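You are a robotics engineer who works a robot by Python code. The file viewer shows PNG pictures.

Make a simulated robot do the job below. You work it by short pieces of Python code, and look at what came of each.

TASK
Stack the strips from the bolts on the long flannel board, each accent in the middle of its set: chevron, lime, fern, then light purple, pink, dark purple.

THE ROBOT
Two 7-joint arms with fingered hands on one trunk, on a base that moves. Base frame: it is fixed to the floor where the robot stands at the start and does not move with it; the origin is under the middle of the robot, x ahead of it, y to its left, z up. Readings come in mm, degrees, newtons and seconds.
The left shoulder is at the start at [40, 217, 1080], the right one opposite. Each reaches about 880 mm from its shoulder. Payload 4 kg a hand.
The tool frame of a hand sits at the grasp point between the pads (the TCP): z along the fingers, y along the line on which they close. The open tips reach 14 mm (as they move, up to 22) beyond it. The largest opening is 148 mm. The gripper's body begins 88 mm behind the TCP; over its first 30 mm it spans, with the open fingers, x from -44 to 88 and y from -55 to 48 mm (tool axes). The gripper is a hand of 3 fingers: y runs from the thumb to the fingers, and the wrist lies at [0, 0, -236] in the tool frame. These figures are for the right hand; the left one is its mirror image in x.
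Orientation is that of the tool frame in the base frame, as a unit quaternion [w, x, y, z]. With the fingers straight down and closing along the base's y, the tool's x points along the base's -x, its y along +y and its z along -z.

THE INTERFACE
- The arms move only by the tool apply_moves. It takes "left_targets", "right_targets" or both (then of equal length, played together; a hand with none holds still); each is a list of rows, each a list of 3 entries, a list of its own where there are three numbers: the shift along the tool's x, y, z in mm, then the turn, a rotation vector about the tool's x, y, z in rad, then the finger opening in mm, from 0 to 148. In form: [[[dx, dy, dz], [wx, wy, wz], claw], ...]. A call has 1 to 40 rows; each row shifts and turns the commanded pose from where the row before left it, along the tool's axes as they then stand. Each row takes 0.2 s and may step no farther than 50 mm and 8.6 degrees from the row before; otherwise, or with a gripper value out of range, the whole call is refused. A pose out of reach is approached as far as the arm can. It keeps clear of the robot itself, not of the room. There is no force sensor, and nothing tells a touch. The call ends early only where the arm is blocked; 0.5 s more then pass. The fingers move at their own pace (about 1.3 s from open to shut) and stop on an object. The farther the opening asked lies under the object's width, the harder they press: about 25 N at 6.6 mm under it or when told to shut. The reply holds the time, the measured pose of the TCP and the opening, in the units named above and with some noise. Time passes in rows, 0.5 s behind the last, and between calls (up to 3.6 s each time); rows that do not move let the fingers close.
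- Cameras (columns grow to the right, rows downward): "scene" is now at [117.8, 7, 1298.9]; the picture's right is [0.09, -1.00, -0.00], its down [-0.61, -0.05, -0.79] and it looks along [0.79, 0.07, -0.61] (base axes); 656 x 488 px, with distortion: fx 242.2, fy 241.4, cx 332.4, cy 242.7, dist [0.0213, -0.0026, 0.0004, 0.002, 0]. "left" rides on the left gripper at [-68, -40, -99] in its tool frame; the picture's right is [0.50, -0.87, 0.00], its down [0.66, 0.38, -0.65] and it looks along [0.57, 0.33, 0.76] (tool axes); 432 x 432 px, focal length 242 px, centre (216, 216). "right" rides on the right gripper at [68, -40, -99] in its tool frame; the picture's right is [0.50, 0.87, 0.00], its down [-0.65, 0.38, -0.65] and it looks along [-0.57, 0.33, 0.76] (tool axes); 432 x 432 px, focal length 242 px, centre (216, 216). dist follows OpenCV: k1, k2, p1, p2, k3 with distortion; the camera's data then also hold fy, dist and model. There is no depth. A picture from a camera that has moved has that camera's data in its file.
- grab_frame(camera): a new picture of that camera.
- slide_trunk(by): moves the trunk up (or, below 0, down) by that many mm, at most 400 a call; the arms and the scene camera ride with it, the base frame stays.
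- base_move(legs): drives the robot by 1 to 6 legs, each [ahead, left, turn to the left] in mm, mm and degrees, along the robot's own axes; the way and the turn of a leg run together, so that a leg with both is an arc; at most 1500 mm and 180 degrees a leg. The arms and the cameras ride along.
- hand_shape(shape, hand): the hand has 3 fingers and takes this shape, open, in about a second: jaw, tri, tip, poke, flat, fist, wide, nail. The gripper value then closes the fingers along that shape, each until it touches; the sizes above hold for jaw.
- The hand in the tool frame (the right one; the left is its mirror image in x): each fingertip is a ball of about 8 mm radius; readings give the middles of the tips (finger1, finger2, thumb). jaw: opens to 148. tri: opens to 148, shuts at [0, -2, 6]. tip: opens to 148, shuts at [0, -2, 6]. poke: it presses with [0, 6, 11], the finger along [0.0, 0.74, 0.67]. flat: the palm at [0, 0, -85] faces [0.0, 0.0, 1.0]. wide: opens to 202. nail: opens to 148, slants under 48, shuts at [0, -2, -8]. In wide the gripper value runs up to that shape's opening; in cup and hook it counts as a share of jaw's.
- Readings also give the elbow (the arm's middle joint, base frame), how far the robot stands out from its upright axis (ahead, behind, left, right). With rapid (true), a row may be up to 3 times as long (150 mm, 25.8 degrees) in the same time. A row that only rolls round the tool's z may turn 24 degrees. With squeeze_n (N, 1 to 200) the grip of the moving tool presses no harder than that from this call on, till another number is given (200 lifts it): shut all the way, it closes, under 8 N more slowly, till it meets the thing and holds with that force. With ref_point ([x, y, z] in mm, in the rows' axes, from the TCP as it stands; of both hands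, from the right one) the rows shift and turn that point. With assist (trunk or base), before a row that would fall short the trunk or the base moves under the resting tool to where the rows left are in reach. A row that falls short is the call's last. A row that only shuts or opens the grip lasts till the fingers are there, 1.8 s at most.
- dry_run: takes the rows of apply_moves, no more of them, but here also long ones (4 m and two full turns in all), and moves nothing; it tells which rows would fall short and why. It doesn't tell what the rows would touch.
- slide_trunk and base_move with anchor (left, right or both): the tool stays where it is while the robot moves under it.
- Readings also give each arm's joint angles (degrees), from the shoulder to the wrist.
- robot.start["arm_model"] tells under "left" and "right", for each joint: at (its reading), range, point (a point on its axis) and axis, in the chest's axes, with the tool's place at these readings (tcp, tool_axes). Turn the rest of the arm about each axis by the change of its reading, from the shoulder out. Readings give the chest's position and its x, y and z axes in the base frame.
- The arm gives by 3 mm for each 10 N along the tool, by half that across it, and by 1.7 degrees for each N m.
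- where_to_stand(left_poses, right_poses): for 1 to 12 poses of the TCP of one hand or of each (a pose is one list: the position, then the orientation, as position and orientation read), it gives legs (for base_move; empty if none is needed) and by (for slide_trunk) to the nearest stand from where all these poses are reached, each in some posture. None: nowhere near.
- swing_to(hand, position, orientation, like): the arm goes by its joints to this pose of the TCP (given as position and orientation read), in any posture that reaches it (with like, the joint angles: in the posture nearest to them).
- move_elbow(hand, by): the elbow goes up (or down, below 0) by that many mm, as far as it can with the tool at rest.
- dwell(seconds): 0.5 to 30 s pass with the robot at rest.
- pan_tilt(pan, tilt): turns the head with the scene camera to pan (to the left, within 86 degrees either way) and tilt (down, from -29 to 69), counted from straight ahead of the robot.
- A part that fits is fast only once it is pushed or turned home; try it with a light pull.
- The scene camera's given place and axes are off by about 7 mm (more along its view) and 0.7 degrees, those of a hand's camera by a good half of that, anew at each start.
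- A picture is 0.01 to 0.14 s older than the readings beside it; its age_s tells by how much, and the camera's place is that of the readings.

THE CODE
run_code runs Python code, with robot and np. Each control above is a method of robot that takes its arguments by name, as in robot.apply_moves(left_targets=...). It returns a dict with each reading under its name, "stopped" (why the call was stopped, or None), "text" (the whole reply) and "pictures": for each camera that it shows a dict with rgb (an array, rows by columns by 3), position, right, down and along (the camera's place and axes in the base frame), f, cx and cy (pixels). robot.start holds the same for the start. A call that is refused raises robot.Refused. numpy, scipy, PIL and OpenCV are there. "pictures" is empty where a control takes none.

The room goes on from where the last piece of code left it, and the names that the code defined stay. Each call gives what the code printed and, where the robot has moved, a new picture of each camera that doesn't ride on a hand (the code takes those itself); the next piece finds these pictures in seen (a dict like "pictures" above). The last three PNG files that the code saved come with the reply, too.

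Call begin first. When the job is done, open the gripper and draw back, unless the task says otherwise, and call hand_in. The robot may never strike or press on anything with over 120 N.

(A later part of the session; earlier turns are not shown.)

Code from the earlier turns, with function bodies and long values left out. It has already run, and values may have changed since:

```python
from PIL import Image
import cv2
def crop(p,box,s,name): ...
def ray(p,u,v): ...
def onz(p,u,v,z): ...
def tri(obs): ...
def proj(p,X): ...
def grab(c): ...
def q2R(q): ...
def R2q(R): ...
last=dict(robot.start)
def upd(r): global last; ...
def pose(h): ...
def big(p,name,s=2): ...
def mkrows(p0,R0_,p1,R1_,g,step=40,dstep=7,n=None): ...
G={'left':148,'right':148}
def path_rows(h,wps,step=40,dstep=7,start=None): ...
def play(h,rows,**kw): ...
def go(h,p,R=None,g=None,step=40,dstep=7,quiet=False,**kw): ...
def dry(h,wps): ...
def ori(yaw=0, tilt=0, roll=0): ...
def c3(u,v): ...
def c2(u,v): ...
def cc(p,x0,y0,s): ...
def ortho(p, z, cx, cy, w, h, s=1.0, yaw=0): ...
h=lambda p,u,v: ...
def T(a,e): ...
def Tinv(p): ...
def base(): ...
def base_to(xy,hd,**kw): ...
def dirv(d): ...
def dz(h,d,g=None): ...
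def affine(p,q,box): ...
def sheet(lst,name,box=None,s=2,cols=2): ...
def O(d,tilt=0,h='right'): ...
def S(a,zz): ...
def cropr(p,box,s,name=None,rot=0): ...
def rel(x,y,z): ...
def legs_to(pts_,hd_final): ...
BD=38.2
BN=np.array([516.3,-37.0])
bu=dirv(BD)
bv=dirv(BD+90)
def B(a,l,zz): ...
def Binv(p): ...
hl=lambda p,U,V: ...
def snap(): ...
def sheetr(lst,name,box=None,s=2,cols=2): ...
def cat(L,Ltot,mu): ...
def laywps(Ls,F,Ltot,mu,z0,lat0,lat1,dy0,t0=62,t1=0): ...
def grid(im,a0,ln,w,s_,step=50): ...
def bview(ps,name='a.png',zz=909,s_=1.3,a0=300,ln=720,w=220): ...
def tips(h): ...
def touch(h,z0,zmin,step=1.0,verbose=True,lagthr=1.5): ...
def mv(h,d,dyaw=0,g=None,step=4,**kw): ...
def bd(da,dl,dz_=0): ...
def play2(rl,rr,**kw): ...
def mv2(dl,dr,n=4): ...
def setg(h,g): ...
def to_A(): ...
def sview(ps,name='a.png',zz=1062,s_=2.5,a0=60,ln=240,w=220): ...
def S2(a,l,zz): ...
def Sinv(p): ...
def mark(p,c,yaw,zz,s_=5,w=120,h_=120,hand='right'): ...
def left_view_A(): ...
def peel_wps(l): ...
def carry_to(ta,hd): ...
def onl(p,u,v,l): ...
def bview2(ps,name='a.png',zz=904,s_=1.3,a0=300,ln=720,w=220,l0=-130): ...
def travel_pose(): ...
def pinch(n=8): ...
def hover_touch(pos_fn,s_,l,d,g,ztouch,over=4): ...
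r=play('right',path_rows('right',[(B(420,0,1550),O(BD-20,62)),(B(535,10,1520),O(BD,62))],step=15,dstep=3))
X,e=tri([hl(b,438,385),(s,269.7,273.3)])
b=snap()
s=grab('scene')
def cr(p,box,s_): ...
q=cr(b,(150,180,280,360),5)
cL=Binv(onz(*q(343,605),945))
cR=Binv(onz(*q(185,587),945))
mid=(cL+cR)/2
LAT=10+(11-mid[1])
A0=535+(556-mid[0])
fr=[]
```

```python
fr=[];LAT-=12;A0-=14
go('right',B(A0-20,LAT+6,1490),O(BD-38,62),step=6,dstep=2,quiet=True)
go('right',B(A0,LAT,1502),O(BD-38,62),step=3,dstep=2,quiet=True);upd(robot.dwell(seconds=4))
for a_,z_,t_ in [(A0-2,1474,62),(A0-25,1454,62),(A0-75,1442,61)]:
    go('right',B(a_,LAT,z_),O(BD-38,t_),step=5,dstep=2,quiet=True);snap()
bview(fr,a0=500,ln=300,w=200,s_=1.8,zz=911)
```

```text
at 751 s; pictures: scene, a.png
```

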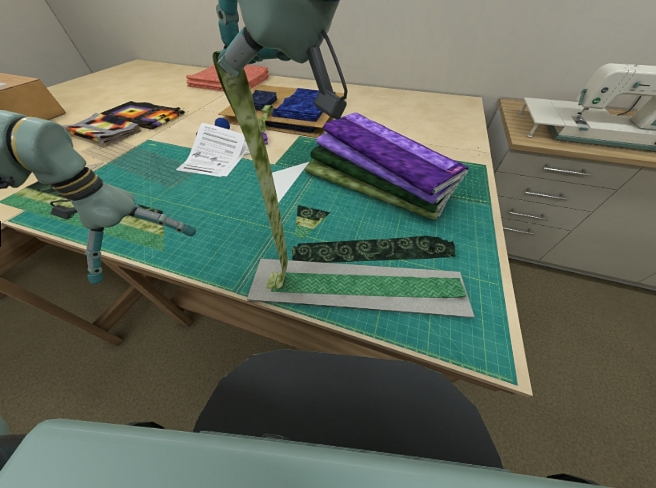

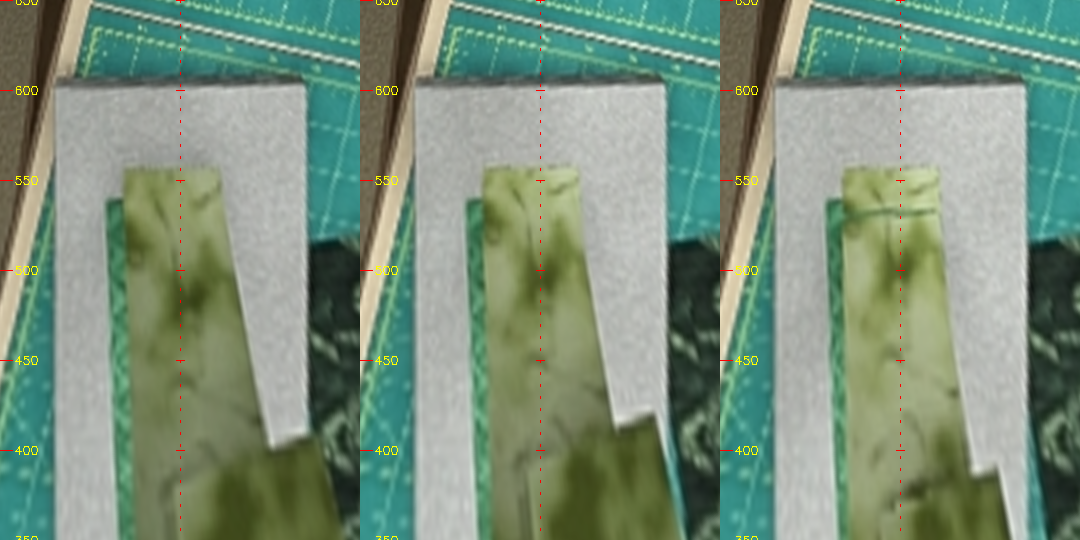

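```python
fr=[];F=556
w=laywps([30,45,60,80,100,125,150],F,562,0.65,911,LAT,-8,-38)
r=play('right',path_rows('right',w,step=7,dstep=2));snap();s=grab('scene');print(Binv(r['right_position']))
bview(fr+[s],zz=911);cropr(fr[-1],(130,150,290,340),5,'b.png',180)
```

```text
[ 197.3    3.5 1236.9]
at 763 s; pictures: scene, a.png, b.png
```

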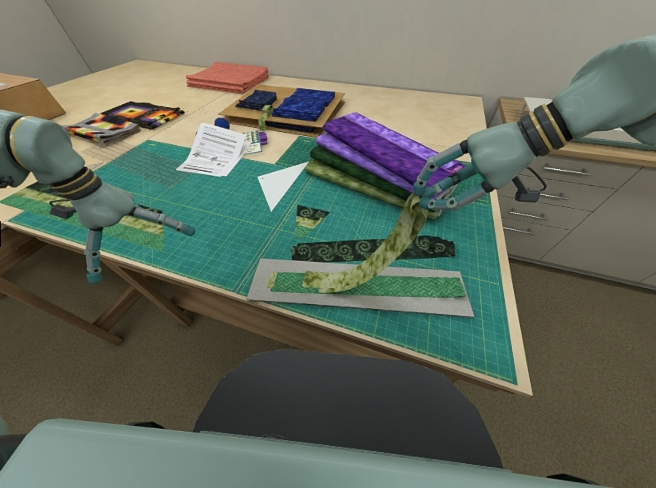

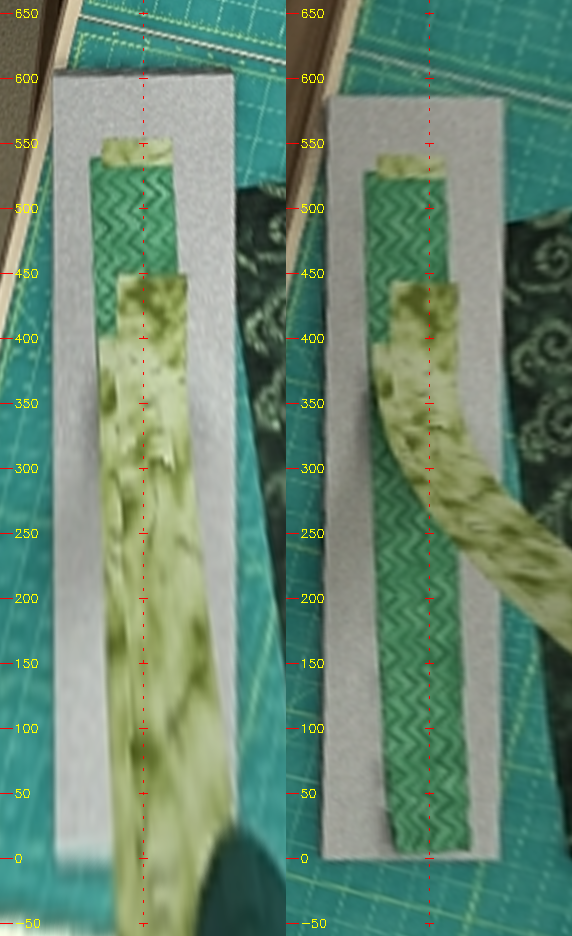

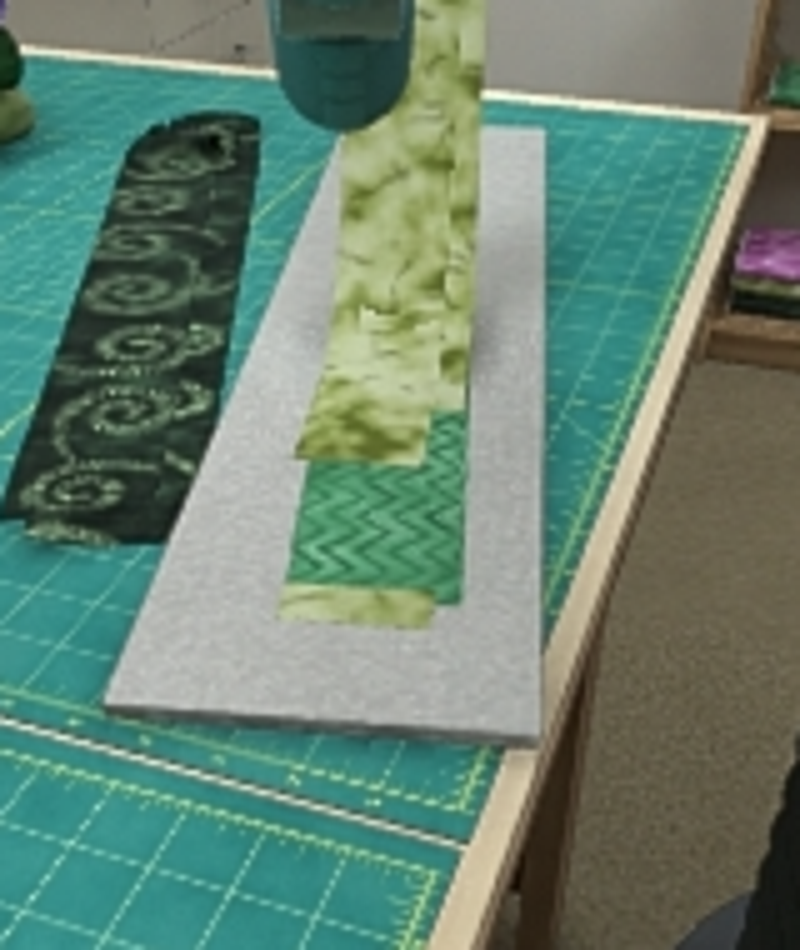

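```python
fr=[]
for Ls in [[125,100],[80,60],[45,30]]:
    w=laywps(Ls,F,562,0.55,911,LAT,-8,-38)
    r=play('right',path_rows('right',w,step=7,dstep=2));snap()
go('right',B(A0-40,LAT,1462),O(BD-38,62),step=5,dstep=2,quiet=True);snap()
go('right',B(A0-10,LAT,1485),O(BD-38,62),step=5,dstep=2,quiet=True);snap()
go('right',B(A0-10,LAT,1510),O(BD-38,62),step=5,dstep=2,quiet=True);snap()
sheetr(fr,'b.png',(150,100,290,260),3,3)
```

```text
at 782 s; pictures: scene, b.png
```

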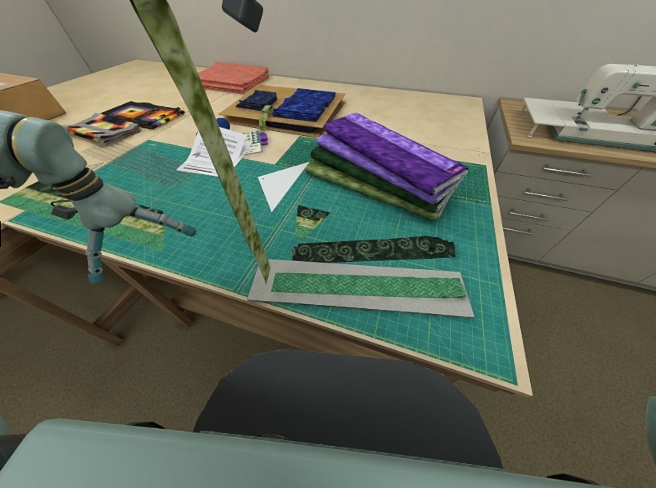

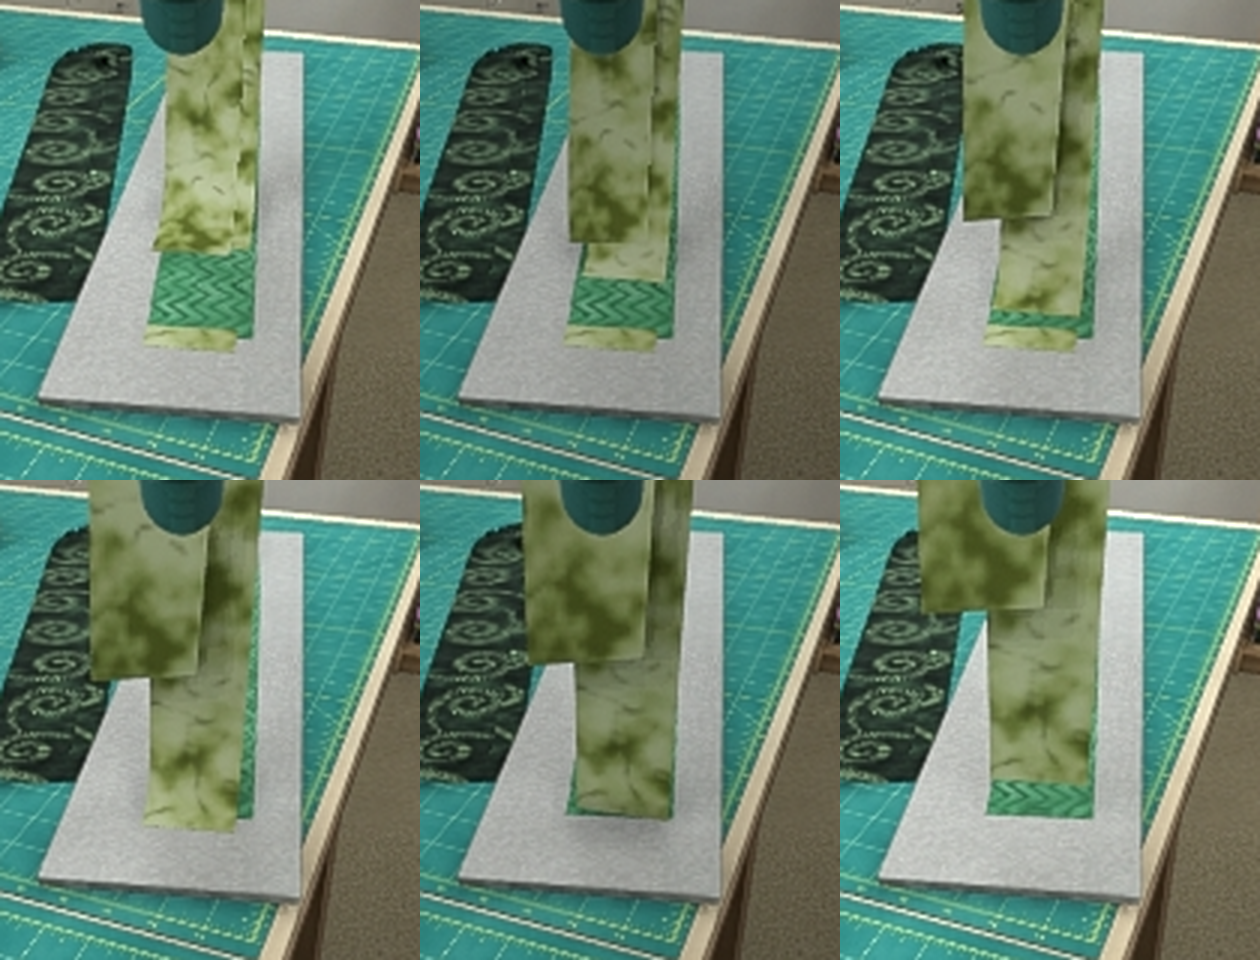

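```python
fr=[];LAT=24;A0=514
go('right',B(A0,LAT,1502),O(BD-38,62),step=3,dstep=2,quiet=True);upd(robot.dwell(seconds=4))
for a_,z_,t_ in [(A0-2,1476,62),(A0-25,1456,62),(A0-75,1444,61)]:
    go('right',B(a_,LAT,z_),O(BD-38,t_),step=4,dstep=2,quiet=True);snap()
F=521
for Ls in [[30,45,60],[80,100]]:
    r=play('right',path_rows('right',laywps(Ls,F,562,0.6,913,LAT,-8,-38),step=6,dstep=2));snap()
bview(fr,a0=450,ln=400,w=160,s_=1.6,zz=911)
```

```text
at 805 s; pictures: scene, a.png
```

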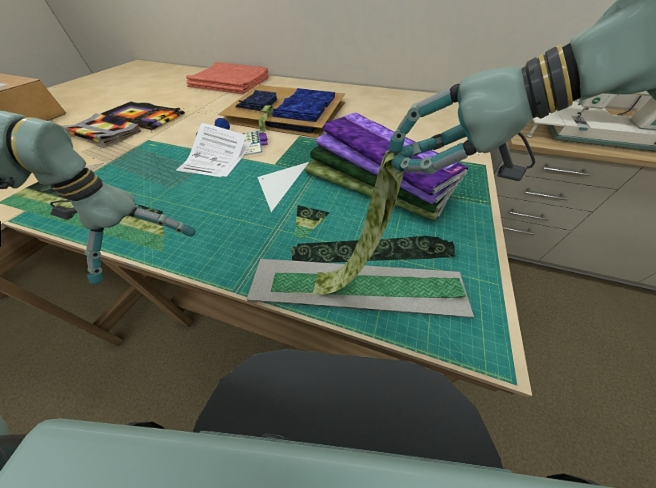

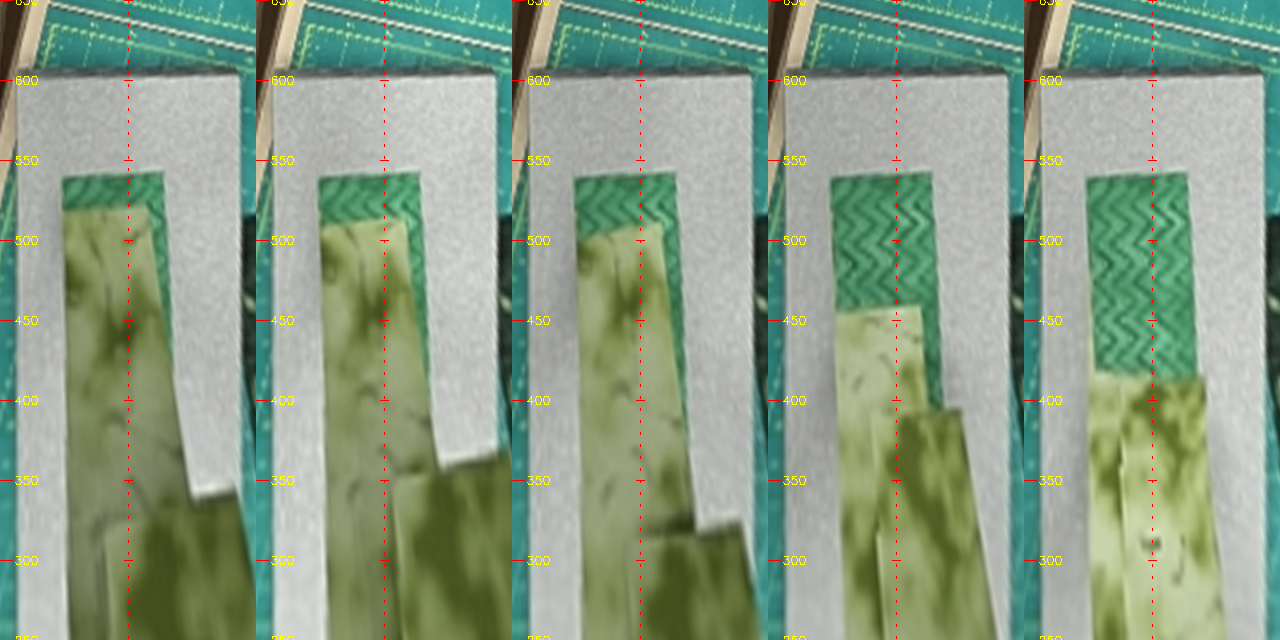

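```python
def campose(h,campos,d,pitch):
    # put the hand camera at campos, looking along heading d, pitch degrees below the horizon
    R=O(d,49.4-pitch,h);off=np.array([68,-40,-99.]) if h=='right' else np.array([-68,-40,-99.])
    return np.array(campos)-R.apply(off),R
p,R=campose('left',B(470,200,985),BD-90,25);print(Binv(p))
w=[(B(700,150,1100),O(BD+180+40,15,'left')),(B(520,170,1050),R),(p,R)]
dry('left',w)
for pp in [(B(470,200,985),BD-90,25),(B(470,170,990),BD-90,35),(B(680,60,980),BD+195,25)]:
    p,R=campose('left',*pp);print(Binv(p),[Binv(p+R.apply(t)) for t in np.array(last['left_fingertips'])])
```

```text
[469.4  87.3 927.4]
left hand would fall short: row 3, 4, 5, 6, 7 (row 3: joint 4 at its end (1 is at the shoulder); short by 27.0 mm and 7.0 degrees; another posture of the arm reaches the last pose; with assist the robot looks for a place from which the rows are in reach)
left fingertips at the last pose, as now bent (base frame): [[722.0, 307.0, 913.0], [889.0, 249.0, 980.0], [871.0, 425.0, 916.0]]
[469.4  87.3 927.4] [array([374.6, 142. , 915.8]), array([469.3,  -7.7, 980.4]), array([563.4, 142.9, 917.8])]
[469.4  69.  913.7] [array([374.6, 124.9, 911.8]), array([469.3, -33.7, 949.4]), array([563.4, 125.4, 913.9])]
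[570.9  31.4 922.4] [array([599.3, 137.1, 910.8]), array([479.2,   6.9, 975.4]), array([649. , -45. , 912.8])]
at 805 s; pictures: scene
```

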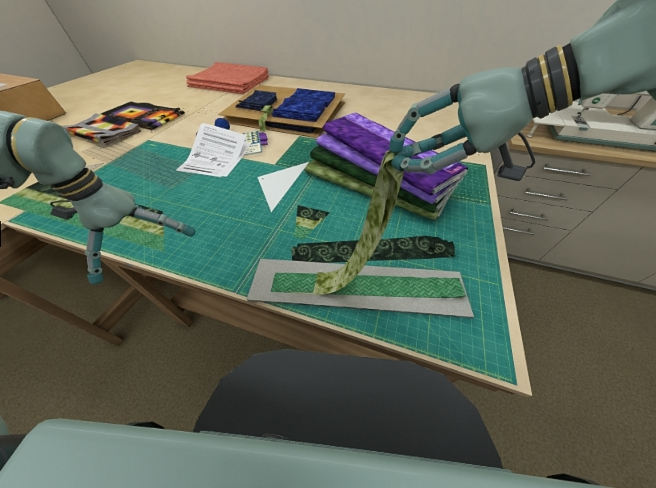

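```python
go('left',B(720,60,1080),O(BD+195,10,'left'),quiet=True)
upd(robot.hand_shape(shape='jaw',hand='left'));G['left']=148
setg('left',70)
w=[(B(600,60,1020),O(BD+215,12,'left')),(B(500,62,980),O(BD+235,15,'left')),(B(490,55,945),O(BD+235,15,'left'))]
dry('left',w)
r=play('left',path_rows('left',w,step=20));print(Binv(r['left_position']),[Binv(t) for t in tips('left')])
b=grab('left');cropr(b,(96,120,336,330),5,'a.png',180)
```

```text
every row is in reach
left fingertips at the last pose, as now bent (base frame): [[831.0, 326.0, 933.0], [872.0, 267.0, 950.0], [904.0, 330.0, 934.0]]
[490.7  54.4 944.3] [array([472.1,  91.9, 932.7]), array([466.6,  18.9, 949.7]), array([531.8,  48. , 934.6])]
at 813 s; pictures: scene, a.png
```

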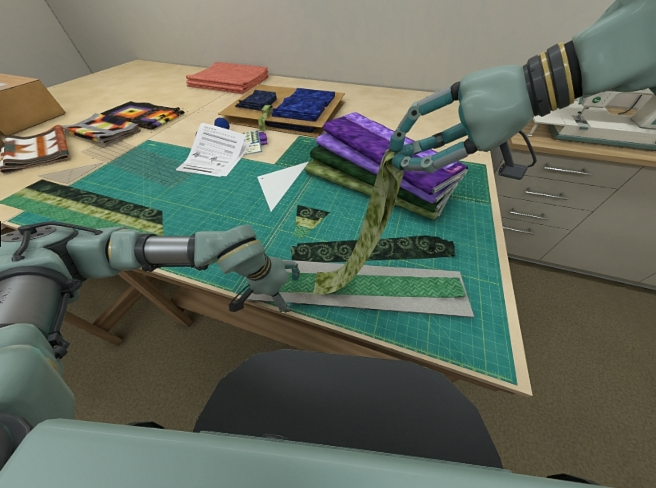

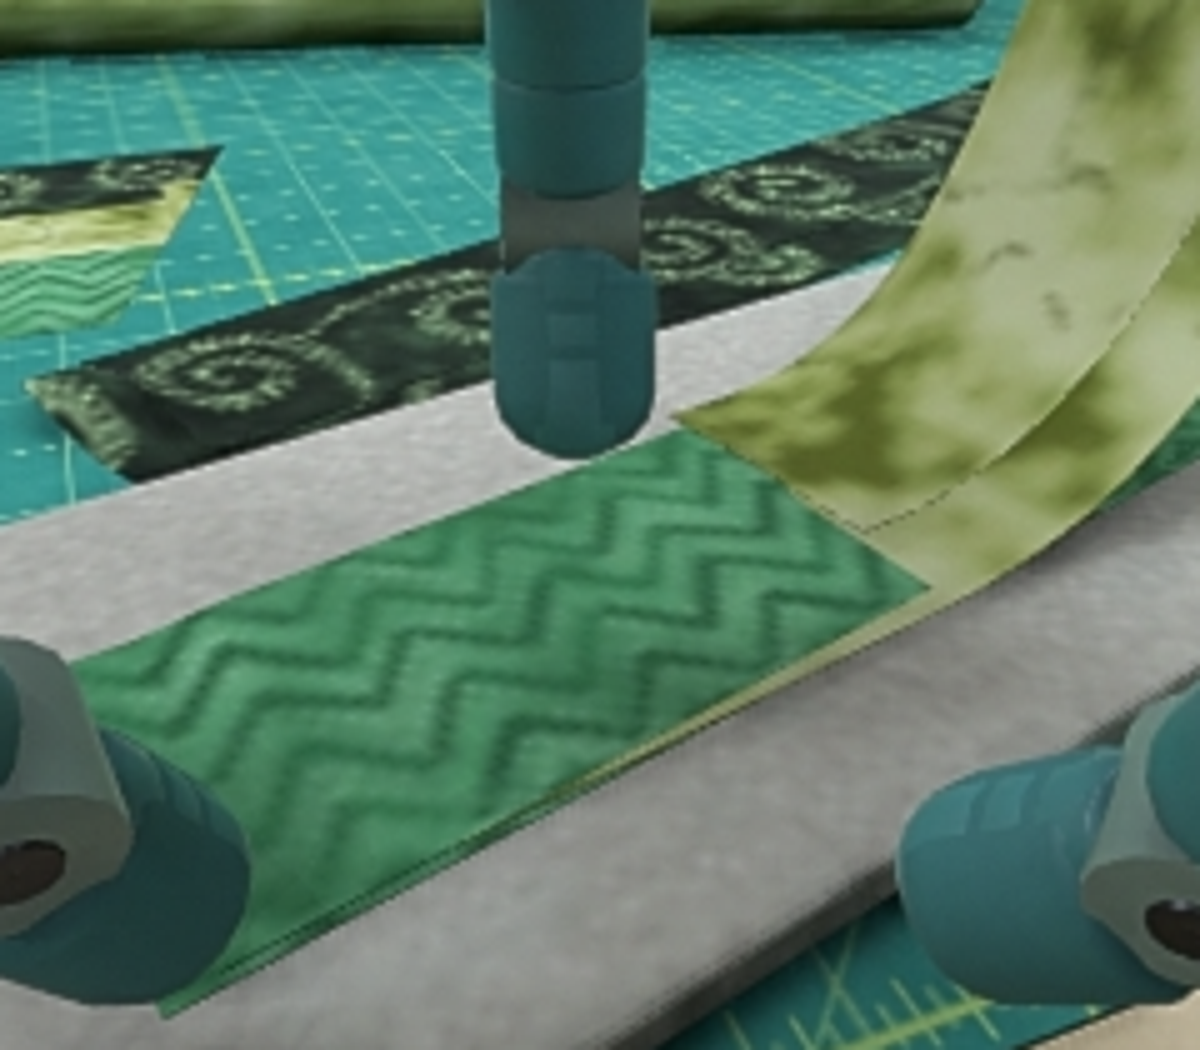

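```python
go('left',B(500,50,985),O(BD+220,18,'left'),step=15,quiet=True);setg('left',16)
go('left',B(488,14,960),O(BD+182,20,'left'),step=15,quiet=True)
go('left',B(488,14,934),O(BD+182,20,'left'),step=6)
fr=[];snap()
zl=touch('left',934,926.5);snap()
r=mv2(bd(8,0),bd(8,0),n=4);snap()
r=mv2(bd(8,0),bd(8,0),n=4);snap()
sheetr(fr,'a.png',(66,150,366,432),2)
bview(fr,'b.png',a0=500,ln=200,w=160,s_=2,zz=915)
```

```text
left at [891.1 274.9 934.6] err [-0.  -0.9  0.6] ang 0.4 open 17.1
933.0 lag 1.5 scale -0.03 [0. 0. 0.] 17.1
932.0 lag 0.9 scale 0.72 [0. 0. 0.] 17.1
931.0 lag -1.2 scale 1.05 [0. 0. 0.] 17.1
930.0 lag 0.1 scale -0.31 [0. 0. 0.] 17.1
929.0 lag -0.7 scale 1.67 [0. 0. 0.] 17.1
928.0 lag 0.0 scale -0.09 [0. 0. 0.] 17.1
927.0 lag 1.2 scale 0.28 [0. 0. 0.] 16.8
at 827 s; pictures: scene, a.png, b.png
```

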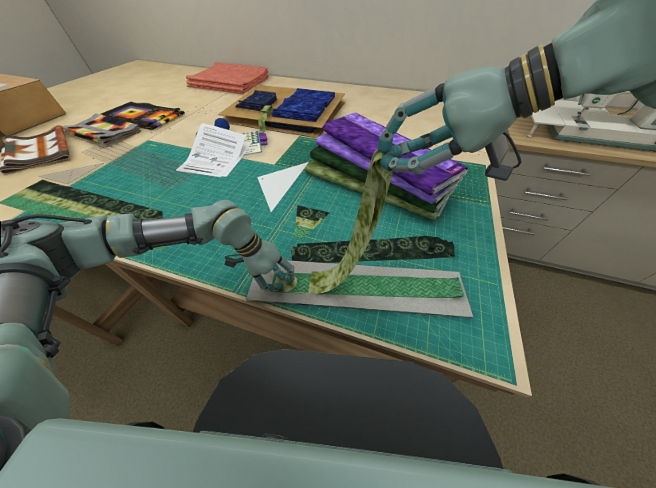

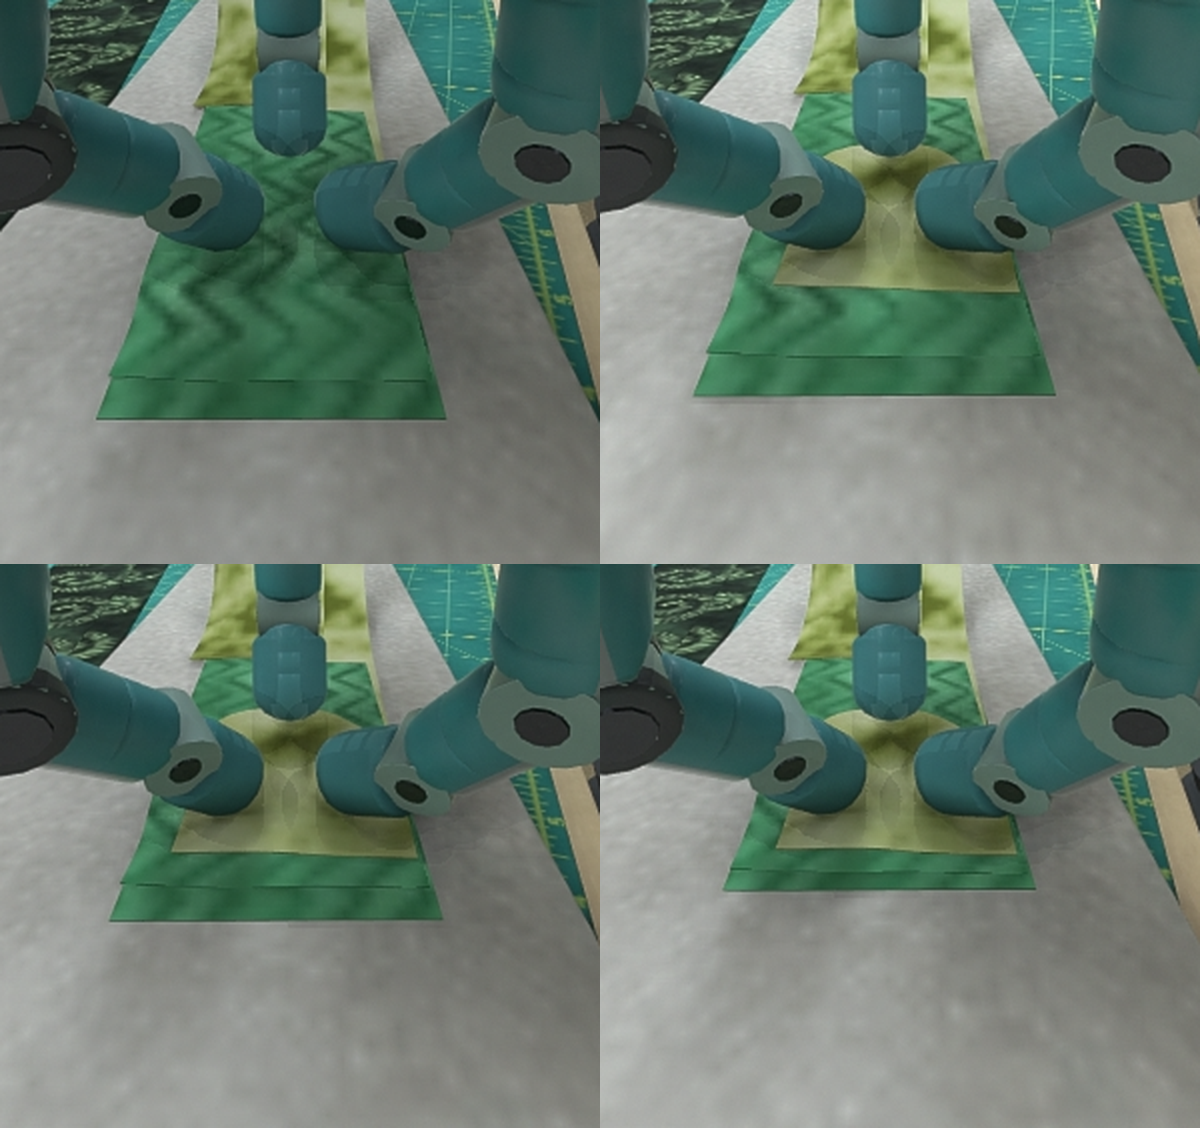

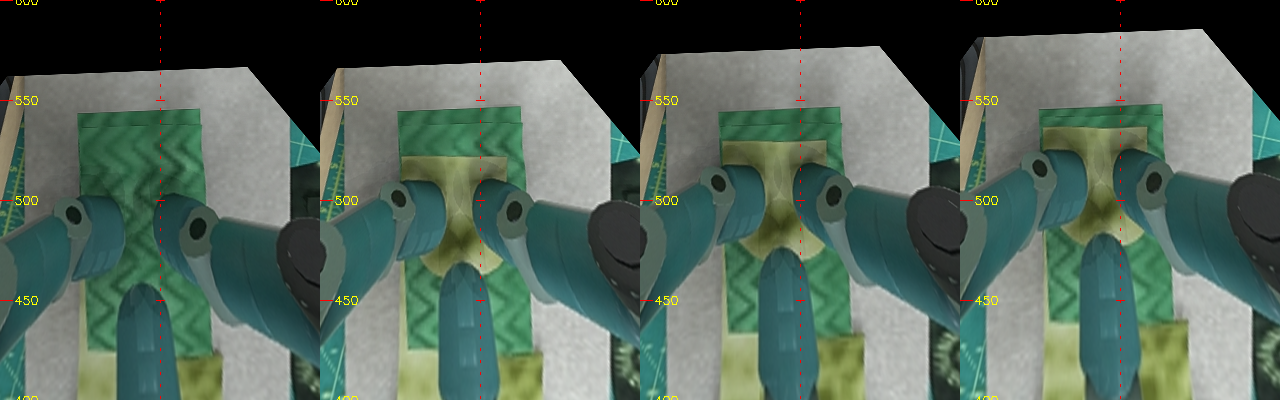

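```python
fr=[]
r=mv2(bd(13,-3),bd(13,0),n=5);snap()
mv('left',bd(0,0,30),step=6)
go('left',B(700,30,1080),O(BD+185,10,'left'),g=148,quiet=True)
upd(robot.hand_shape(shape='wide',hand='left'));G['left']=202
snap();print(Binv(pose('right')[0]))
F=548
w=laywps([125,150],F,560,0.6,913,LAT,-8,-38)+laywps([200,250,300,350,400,440],F,548,0.5,917,LAT,-8,-38)
dry('right',w)
r=play('right',path_rows('right',w[:5],step=8,dstep=2));snap()
r=play('right',path_rows('right',w[5:],step=8,dstep=2));snap();print(Binv(r['right_position']))
s=grab('scene');a=grab('right')
bview(fr[1:]+[s,a],zz=911,w=180)
```

```text
[ 286.9   10.6 1318.2]
every row is in reach
right fingertips at the last pose, as now bent (base frame): [[515.0, -37.0, 935.0], [533.0, -37.0, 938.0], [525.0, -46.0, 937.0]]
[  4.7  -8.  941.7]
at 847 s; pictures: scene, a.png
```

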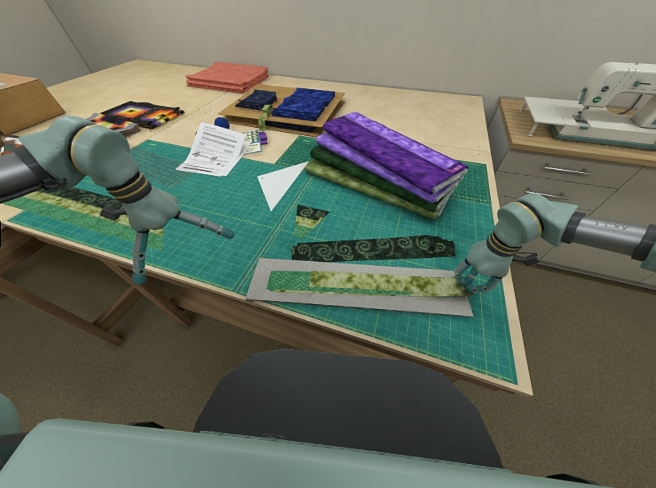

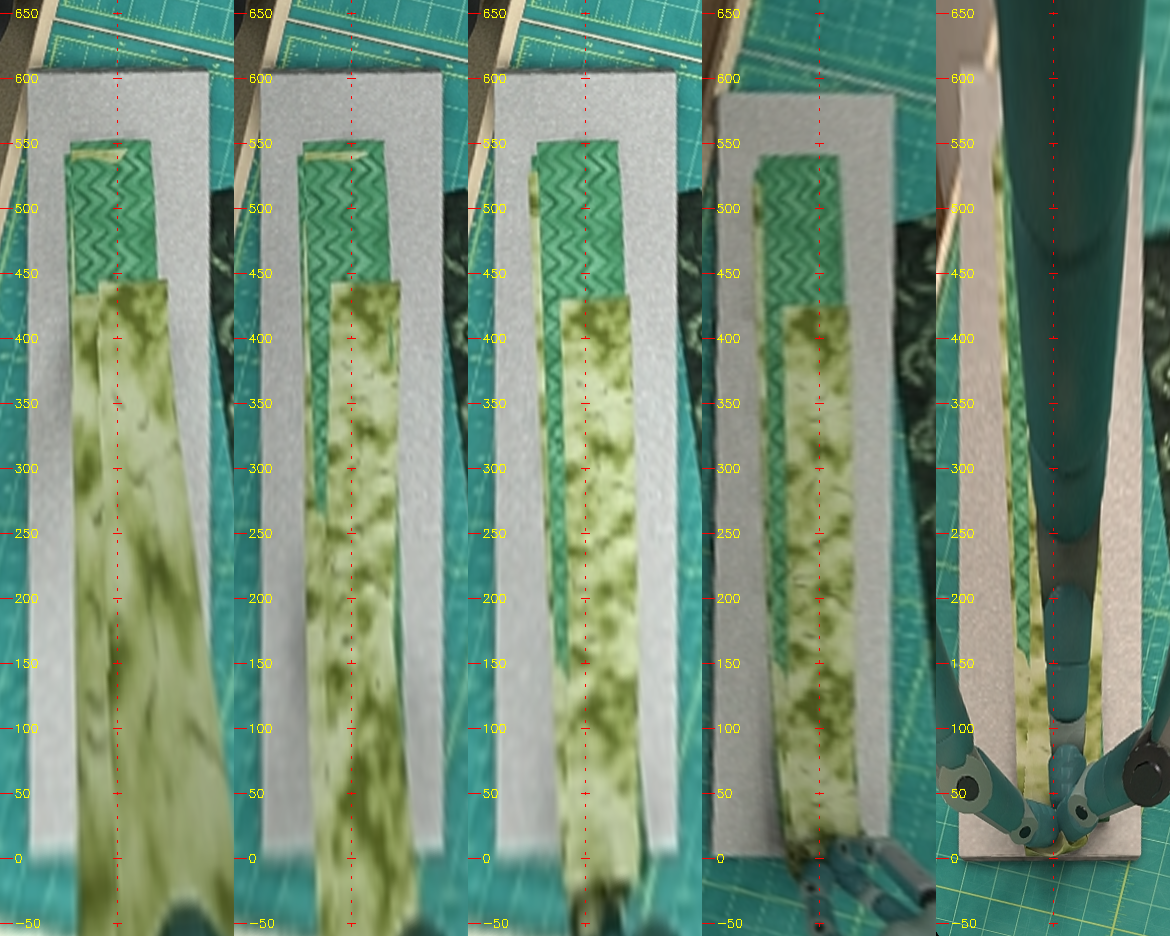

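```python
fr=[];F=530
w=laywps([400,350,300,250,200,150,125],F,548,0.4,915,LAT,-8,-38)
r=play('right',path_rows('right',w,step=10,dstep=2));snap();print(Binv(r['right_position']))
s=grab('scene');a=grab('right')
cropr(s,(420,260,490,330),10,'b.png')
bview(fr+[s,a],zz=911,w=180)
```

```text
[ 262.6    8.9 1290.8]
at 859 s; pictures: scene, b.png, a.png
```

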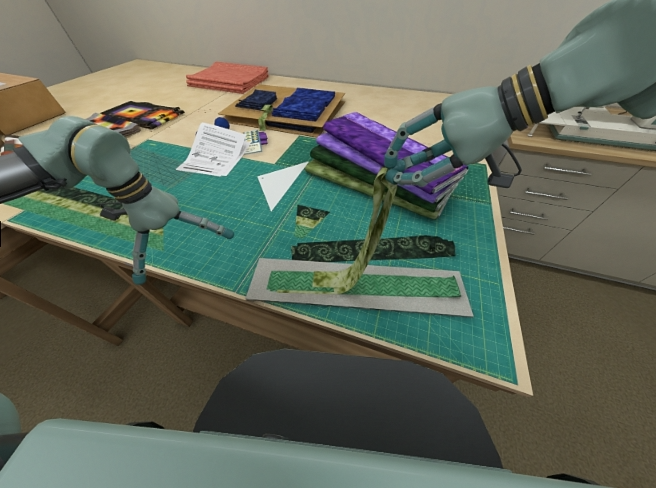

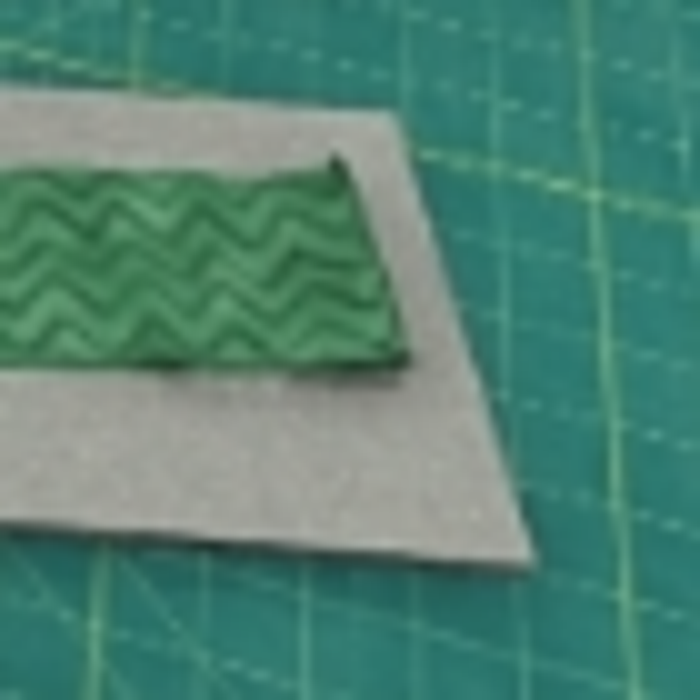

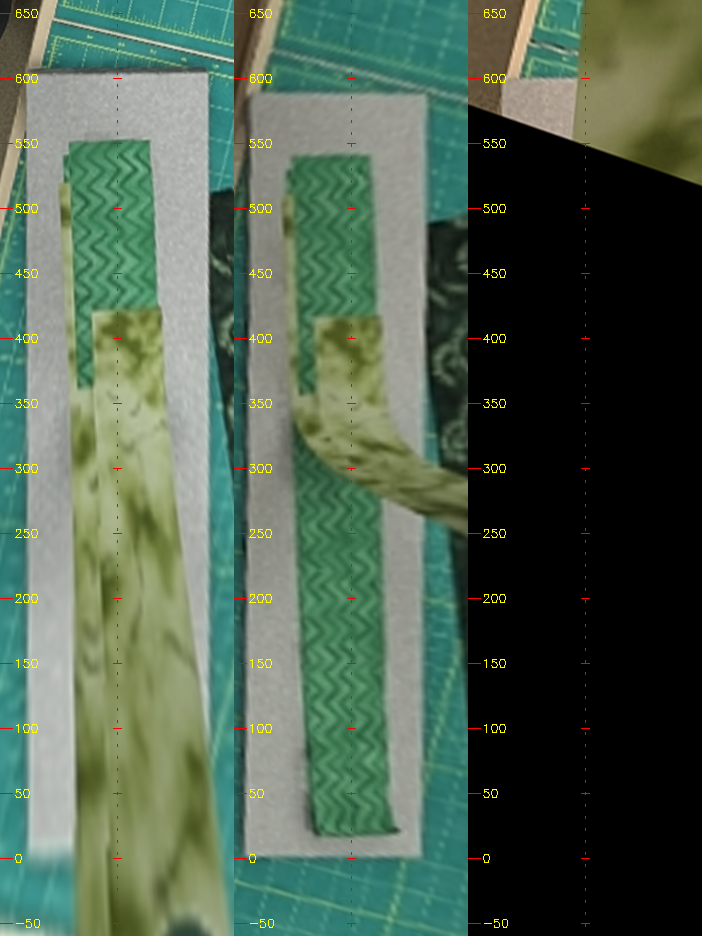

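```python
F=523
w=laywps([100,80,60,45,30],F,556,0.45,913,LAT,-8,-38)+[(B(495,LAT,1475),O(BD-38,62)),(B(505,LAT,1530),O(BD-38,62))]
r=play('right',path_rows('right',w,step=8,dstep=2))
go('left',rel(380,420,1250),O(base()[2]-20,20,'left'),quiet=True)
upd(robot.pan_tilt(pan=35,tilt=45));s=grab('scene');big(s,'b.png')
c=T(1000,300);im=ortho(s,903,c[0],c[1],800,1300,0.8,24.5).copy()
for aa in range(400,1700,100):
    v=int(520-(aa-1000)*.8);cv2.line(im,(0,v),(10,v),(255,0,0),1);cv2.putText(im,str(aa),(12,v+4),0,0.4,(255,255,0),1)
for ee in range(0,701,100):
    u=int(320+(ee-300)*.8);cv2.line(im,(u,0),(u,1040),(255,0,0),1);cv2.putText(im,str(ee),(u+2,12),0,0.4,(255,255,0),1)
Image.fromarray(im).save('a.png')
```

```text
at 875 s; pictures: scene, b.png, a.png
```

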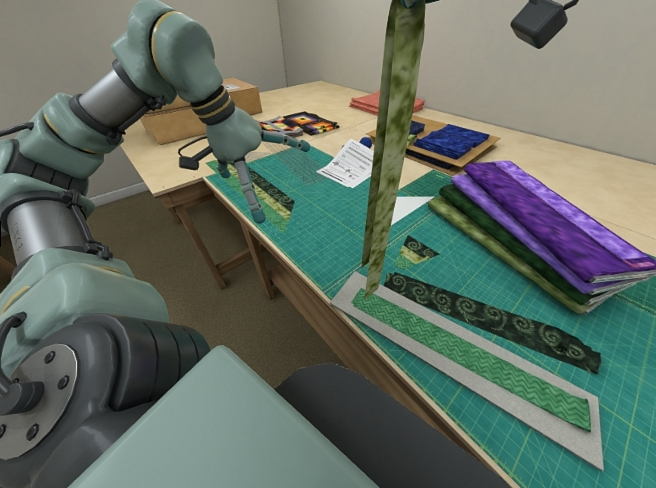

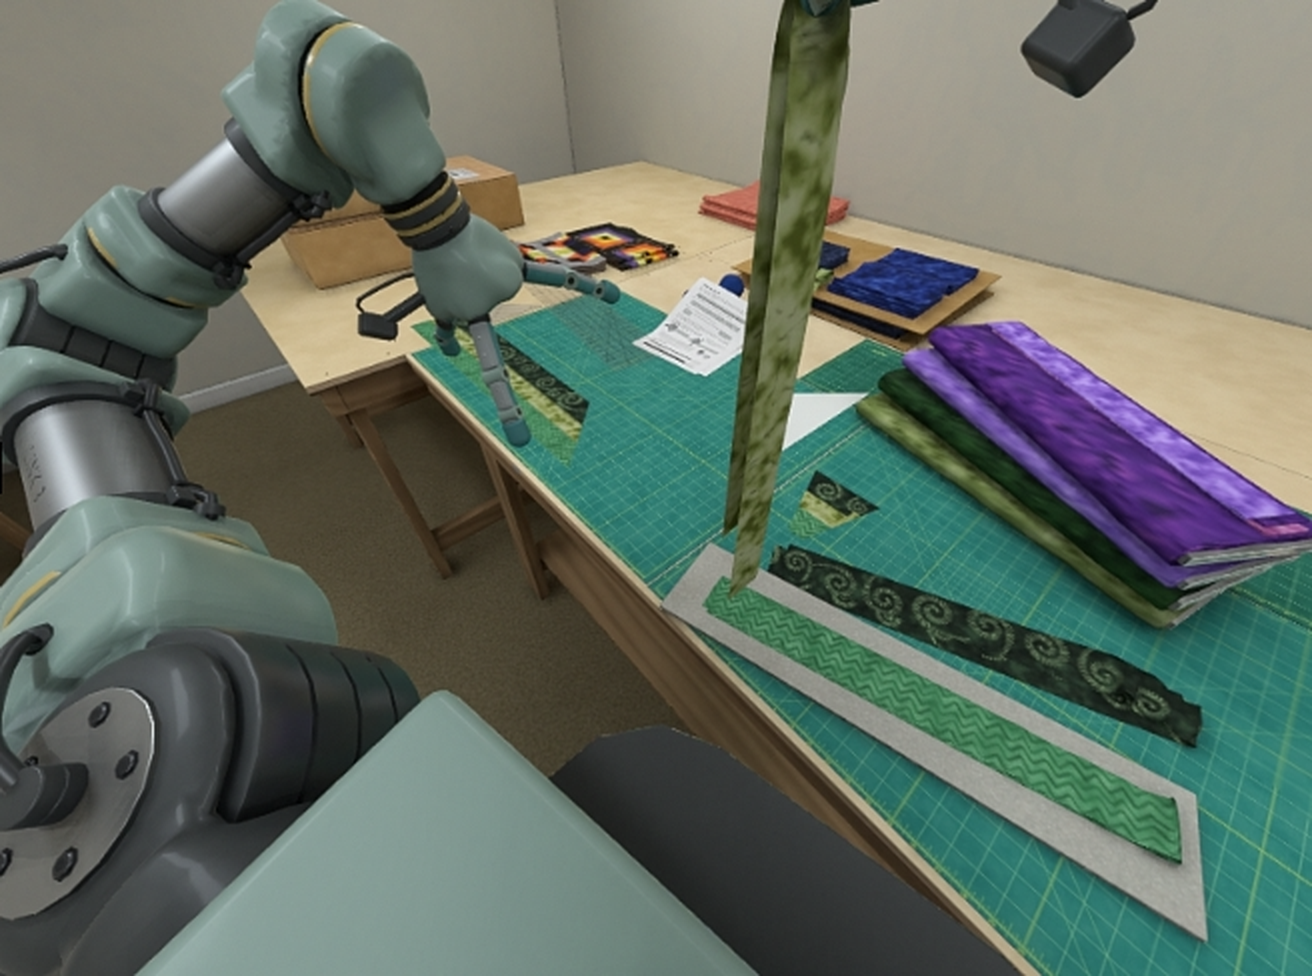

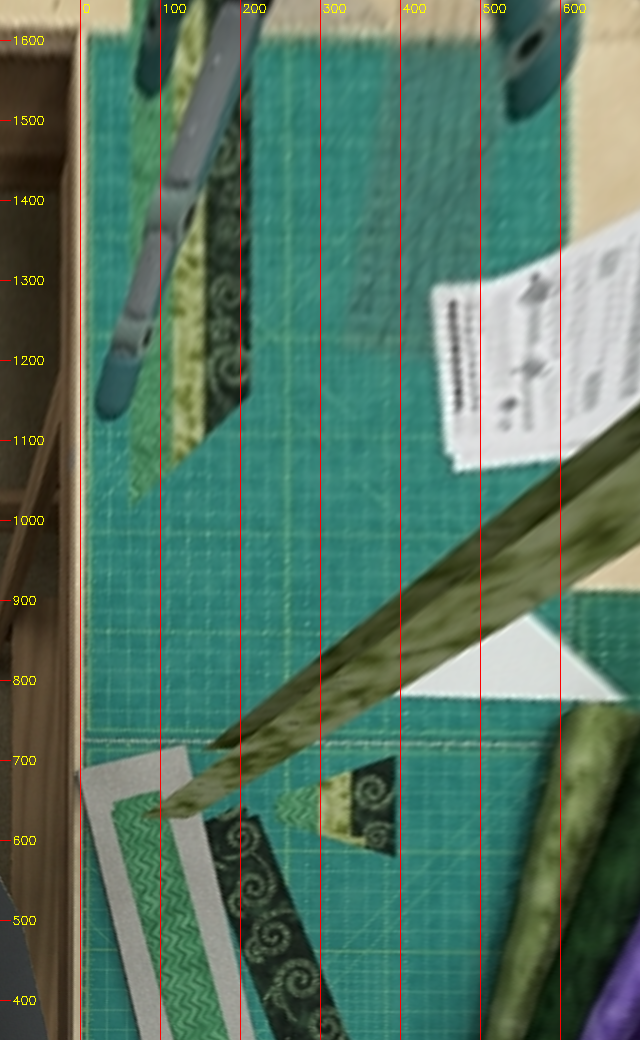

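```python
def frame(name):
    global BN,BD,bu,bv
    if name=='board': BN=np.array([516.3,-37.0]);BD=38.2
    if name=='lane': BN=T(770,200);BD=16.3
    bu=dirv(BD);bv=dirv(BD+90)
go('right',rel(520,20,1560),O(base()[2]+45,62),step=15,dstep=3)
r=upd(robot.base_move(legs=legs_to([T(1060,-335)],-45)));print(base(),Tinv(base()),r['stopped'])
frame('lane');upd(robot.pan_tilt(pan=-10,tilt=50))
w=[(B(520,15,1520),O(BD-38,62)),(B(520,15,1470),O(BD-38,62))]+laywps([60,150,300,440],525,550,0.5,908,15,0,-38)
dry('right',w)
dry('left',[(B(700,150,1200),O(BD+180+40,15,'left')),(B(720,90,1100),O(BD+195,15,'left'))])
```

```text
right at [ 822.3  135.5 1557.6] err [-0.6  0.3 -2.4] ang 0.3 open 0.4
[1135.1  840.9  -45.5] [1057.3 -334.5] None
every row is in reach
right fingertips at the last pose, as now bent (base frame): [[1069.0, 242.0, 927.0], [1083.0, 232.0, 930.0], [1075.0, 230.0, 928.0]]
every row is in reach
left fingertips at the last pose, as now bent (base frame): [[1761.0, 635.0, 1097.0], [1674.0, 471.0, 1139.0], [1859.0, 474.0, 1098.0]]
at 885 s; pictures: scene
```

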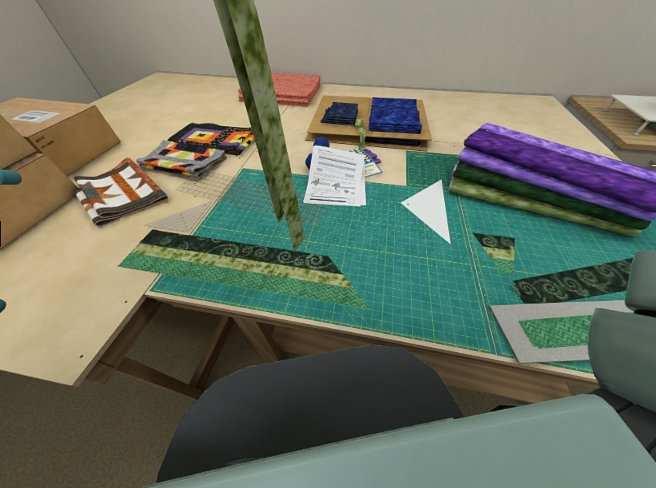

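```python
r=play('left',path_rows('left',[(B(700,150,1200),O(BD+180+40,15,'left')),(B(720,70,1100),O(BD+193,15,'left'))]))
LAT=14;A0=525;fr=[]
go('right',B(A0,LAT,1500),O(BD-38,62),step=8,dstep=2,quiet=True);upd(robot.dwell(seconds=4))
for a_,z_,t_ in [(A0-2,1468,62),(A0-25,1448,62),(A0-75,1436,61)]:
    go('right',B(a_,LAT,z_),O(BD-38,t_),step=4,dstep=2,quiet=True)
snap()
F=532
w=laywps([30,45,60,80,100,125,150],F,558,0.5,905,LAT,0,-38)+laywps([200,250,300,350,400,440],F,538,0.45,909,LAT,0,-38)+[(B(F-533,0,926),O(BD,0))]
r=play('right',path_rows('right',w[:7],step=7,dstep=2));snap()
r=play('right',path_rows('right',w[7:],step=9,dstep=2));snap();print(Binv(r['right_position']))
s=grab('scene');a=grab('right')
bview(fr+[s,a],zz=904,w=200)
```

```text
[ -2.    1.  926.5]
at 930 s; pictures: scene, a.png
```

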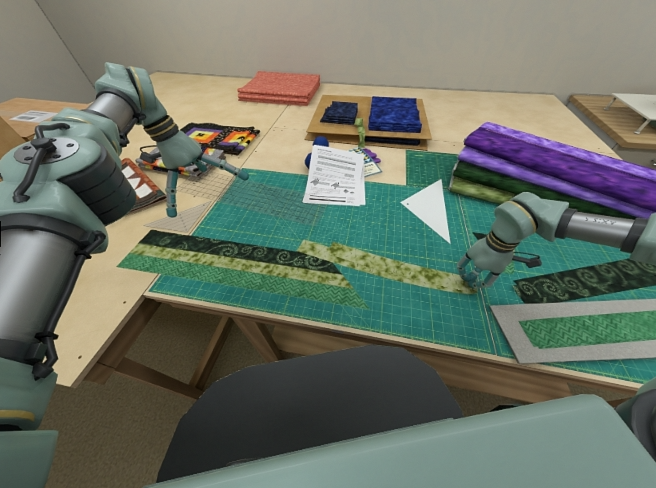

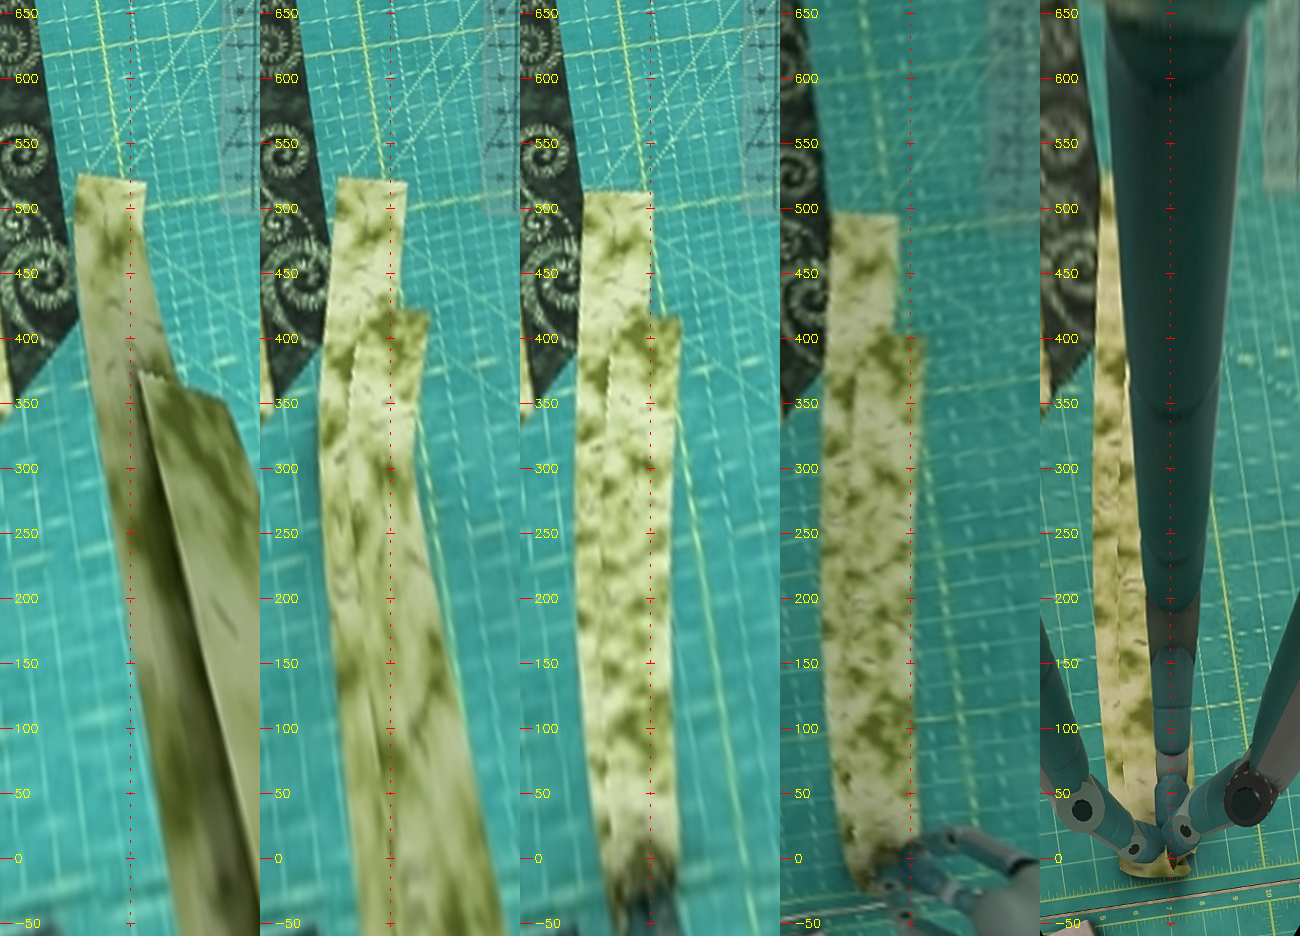

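```python
def release(a_,l,zz,g=40):
    go('right',B(a_,l,zz),O(BD,0),step=4,quiet=True)
    r=play('right',[[[0,0,0],[0,0,0],g]],squeeze_n=200)
    r=play('right',[[[0,0,0],[0,0,0],70]])
    go('right',B(a_,l,990),O(BD,0),step=10,quiet=True)
release(0,0,920)
go('right',B(-20,5,990),O(BD,0),g=120,quiet=True);setg('right',120);a=grab('right')
go('left',B(720,100,1150),O(BD+193,15,'left'),quiet=True)
go('right',B(370,10,1060),O(BD,12));b=grab('right')
cropr(a,(110,110,330,330),4,'b.png',180)
bview([a,b,grab('left')],zz=906)
```

```text
right at [1447.9  349.7 1058. ] err [-0.1  0.7 -2. ] ang 0.4 open 119.8
at 941 s; pictures: scene, b.png, a.png
```

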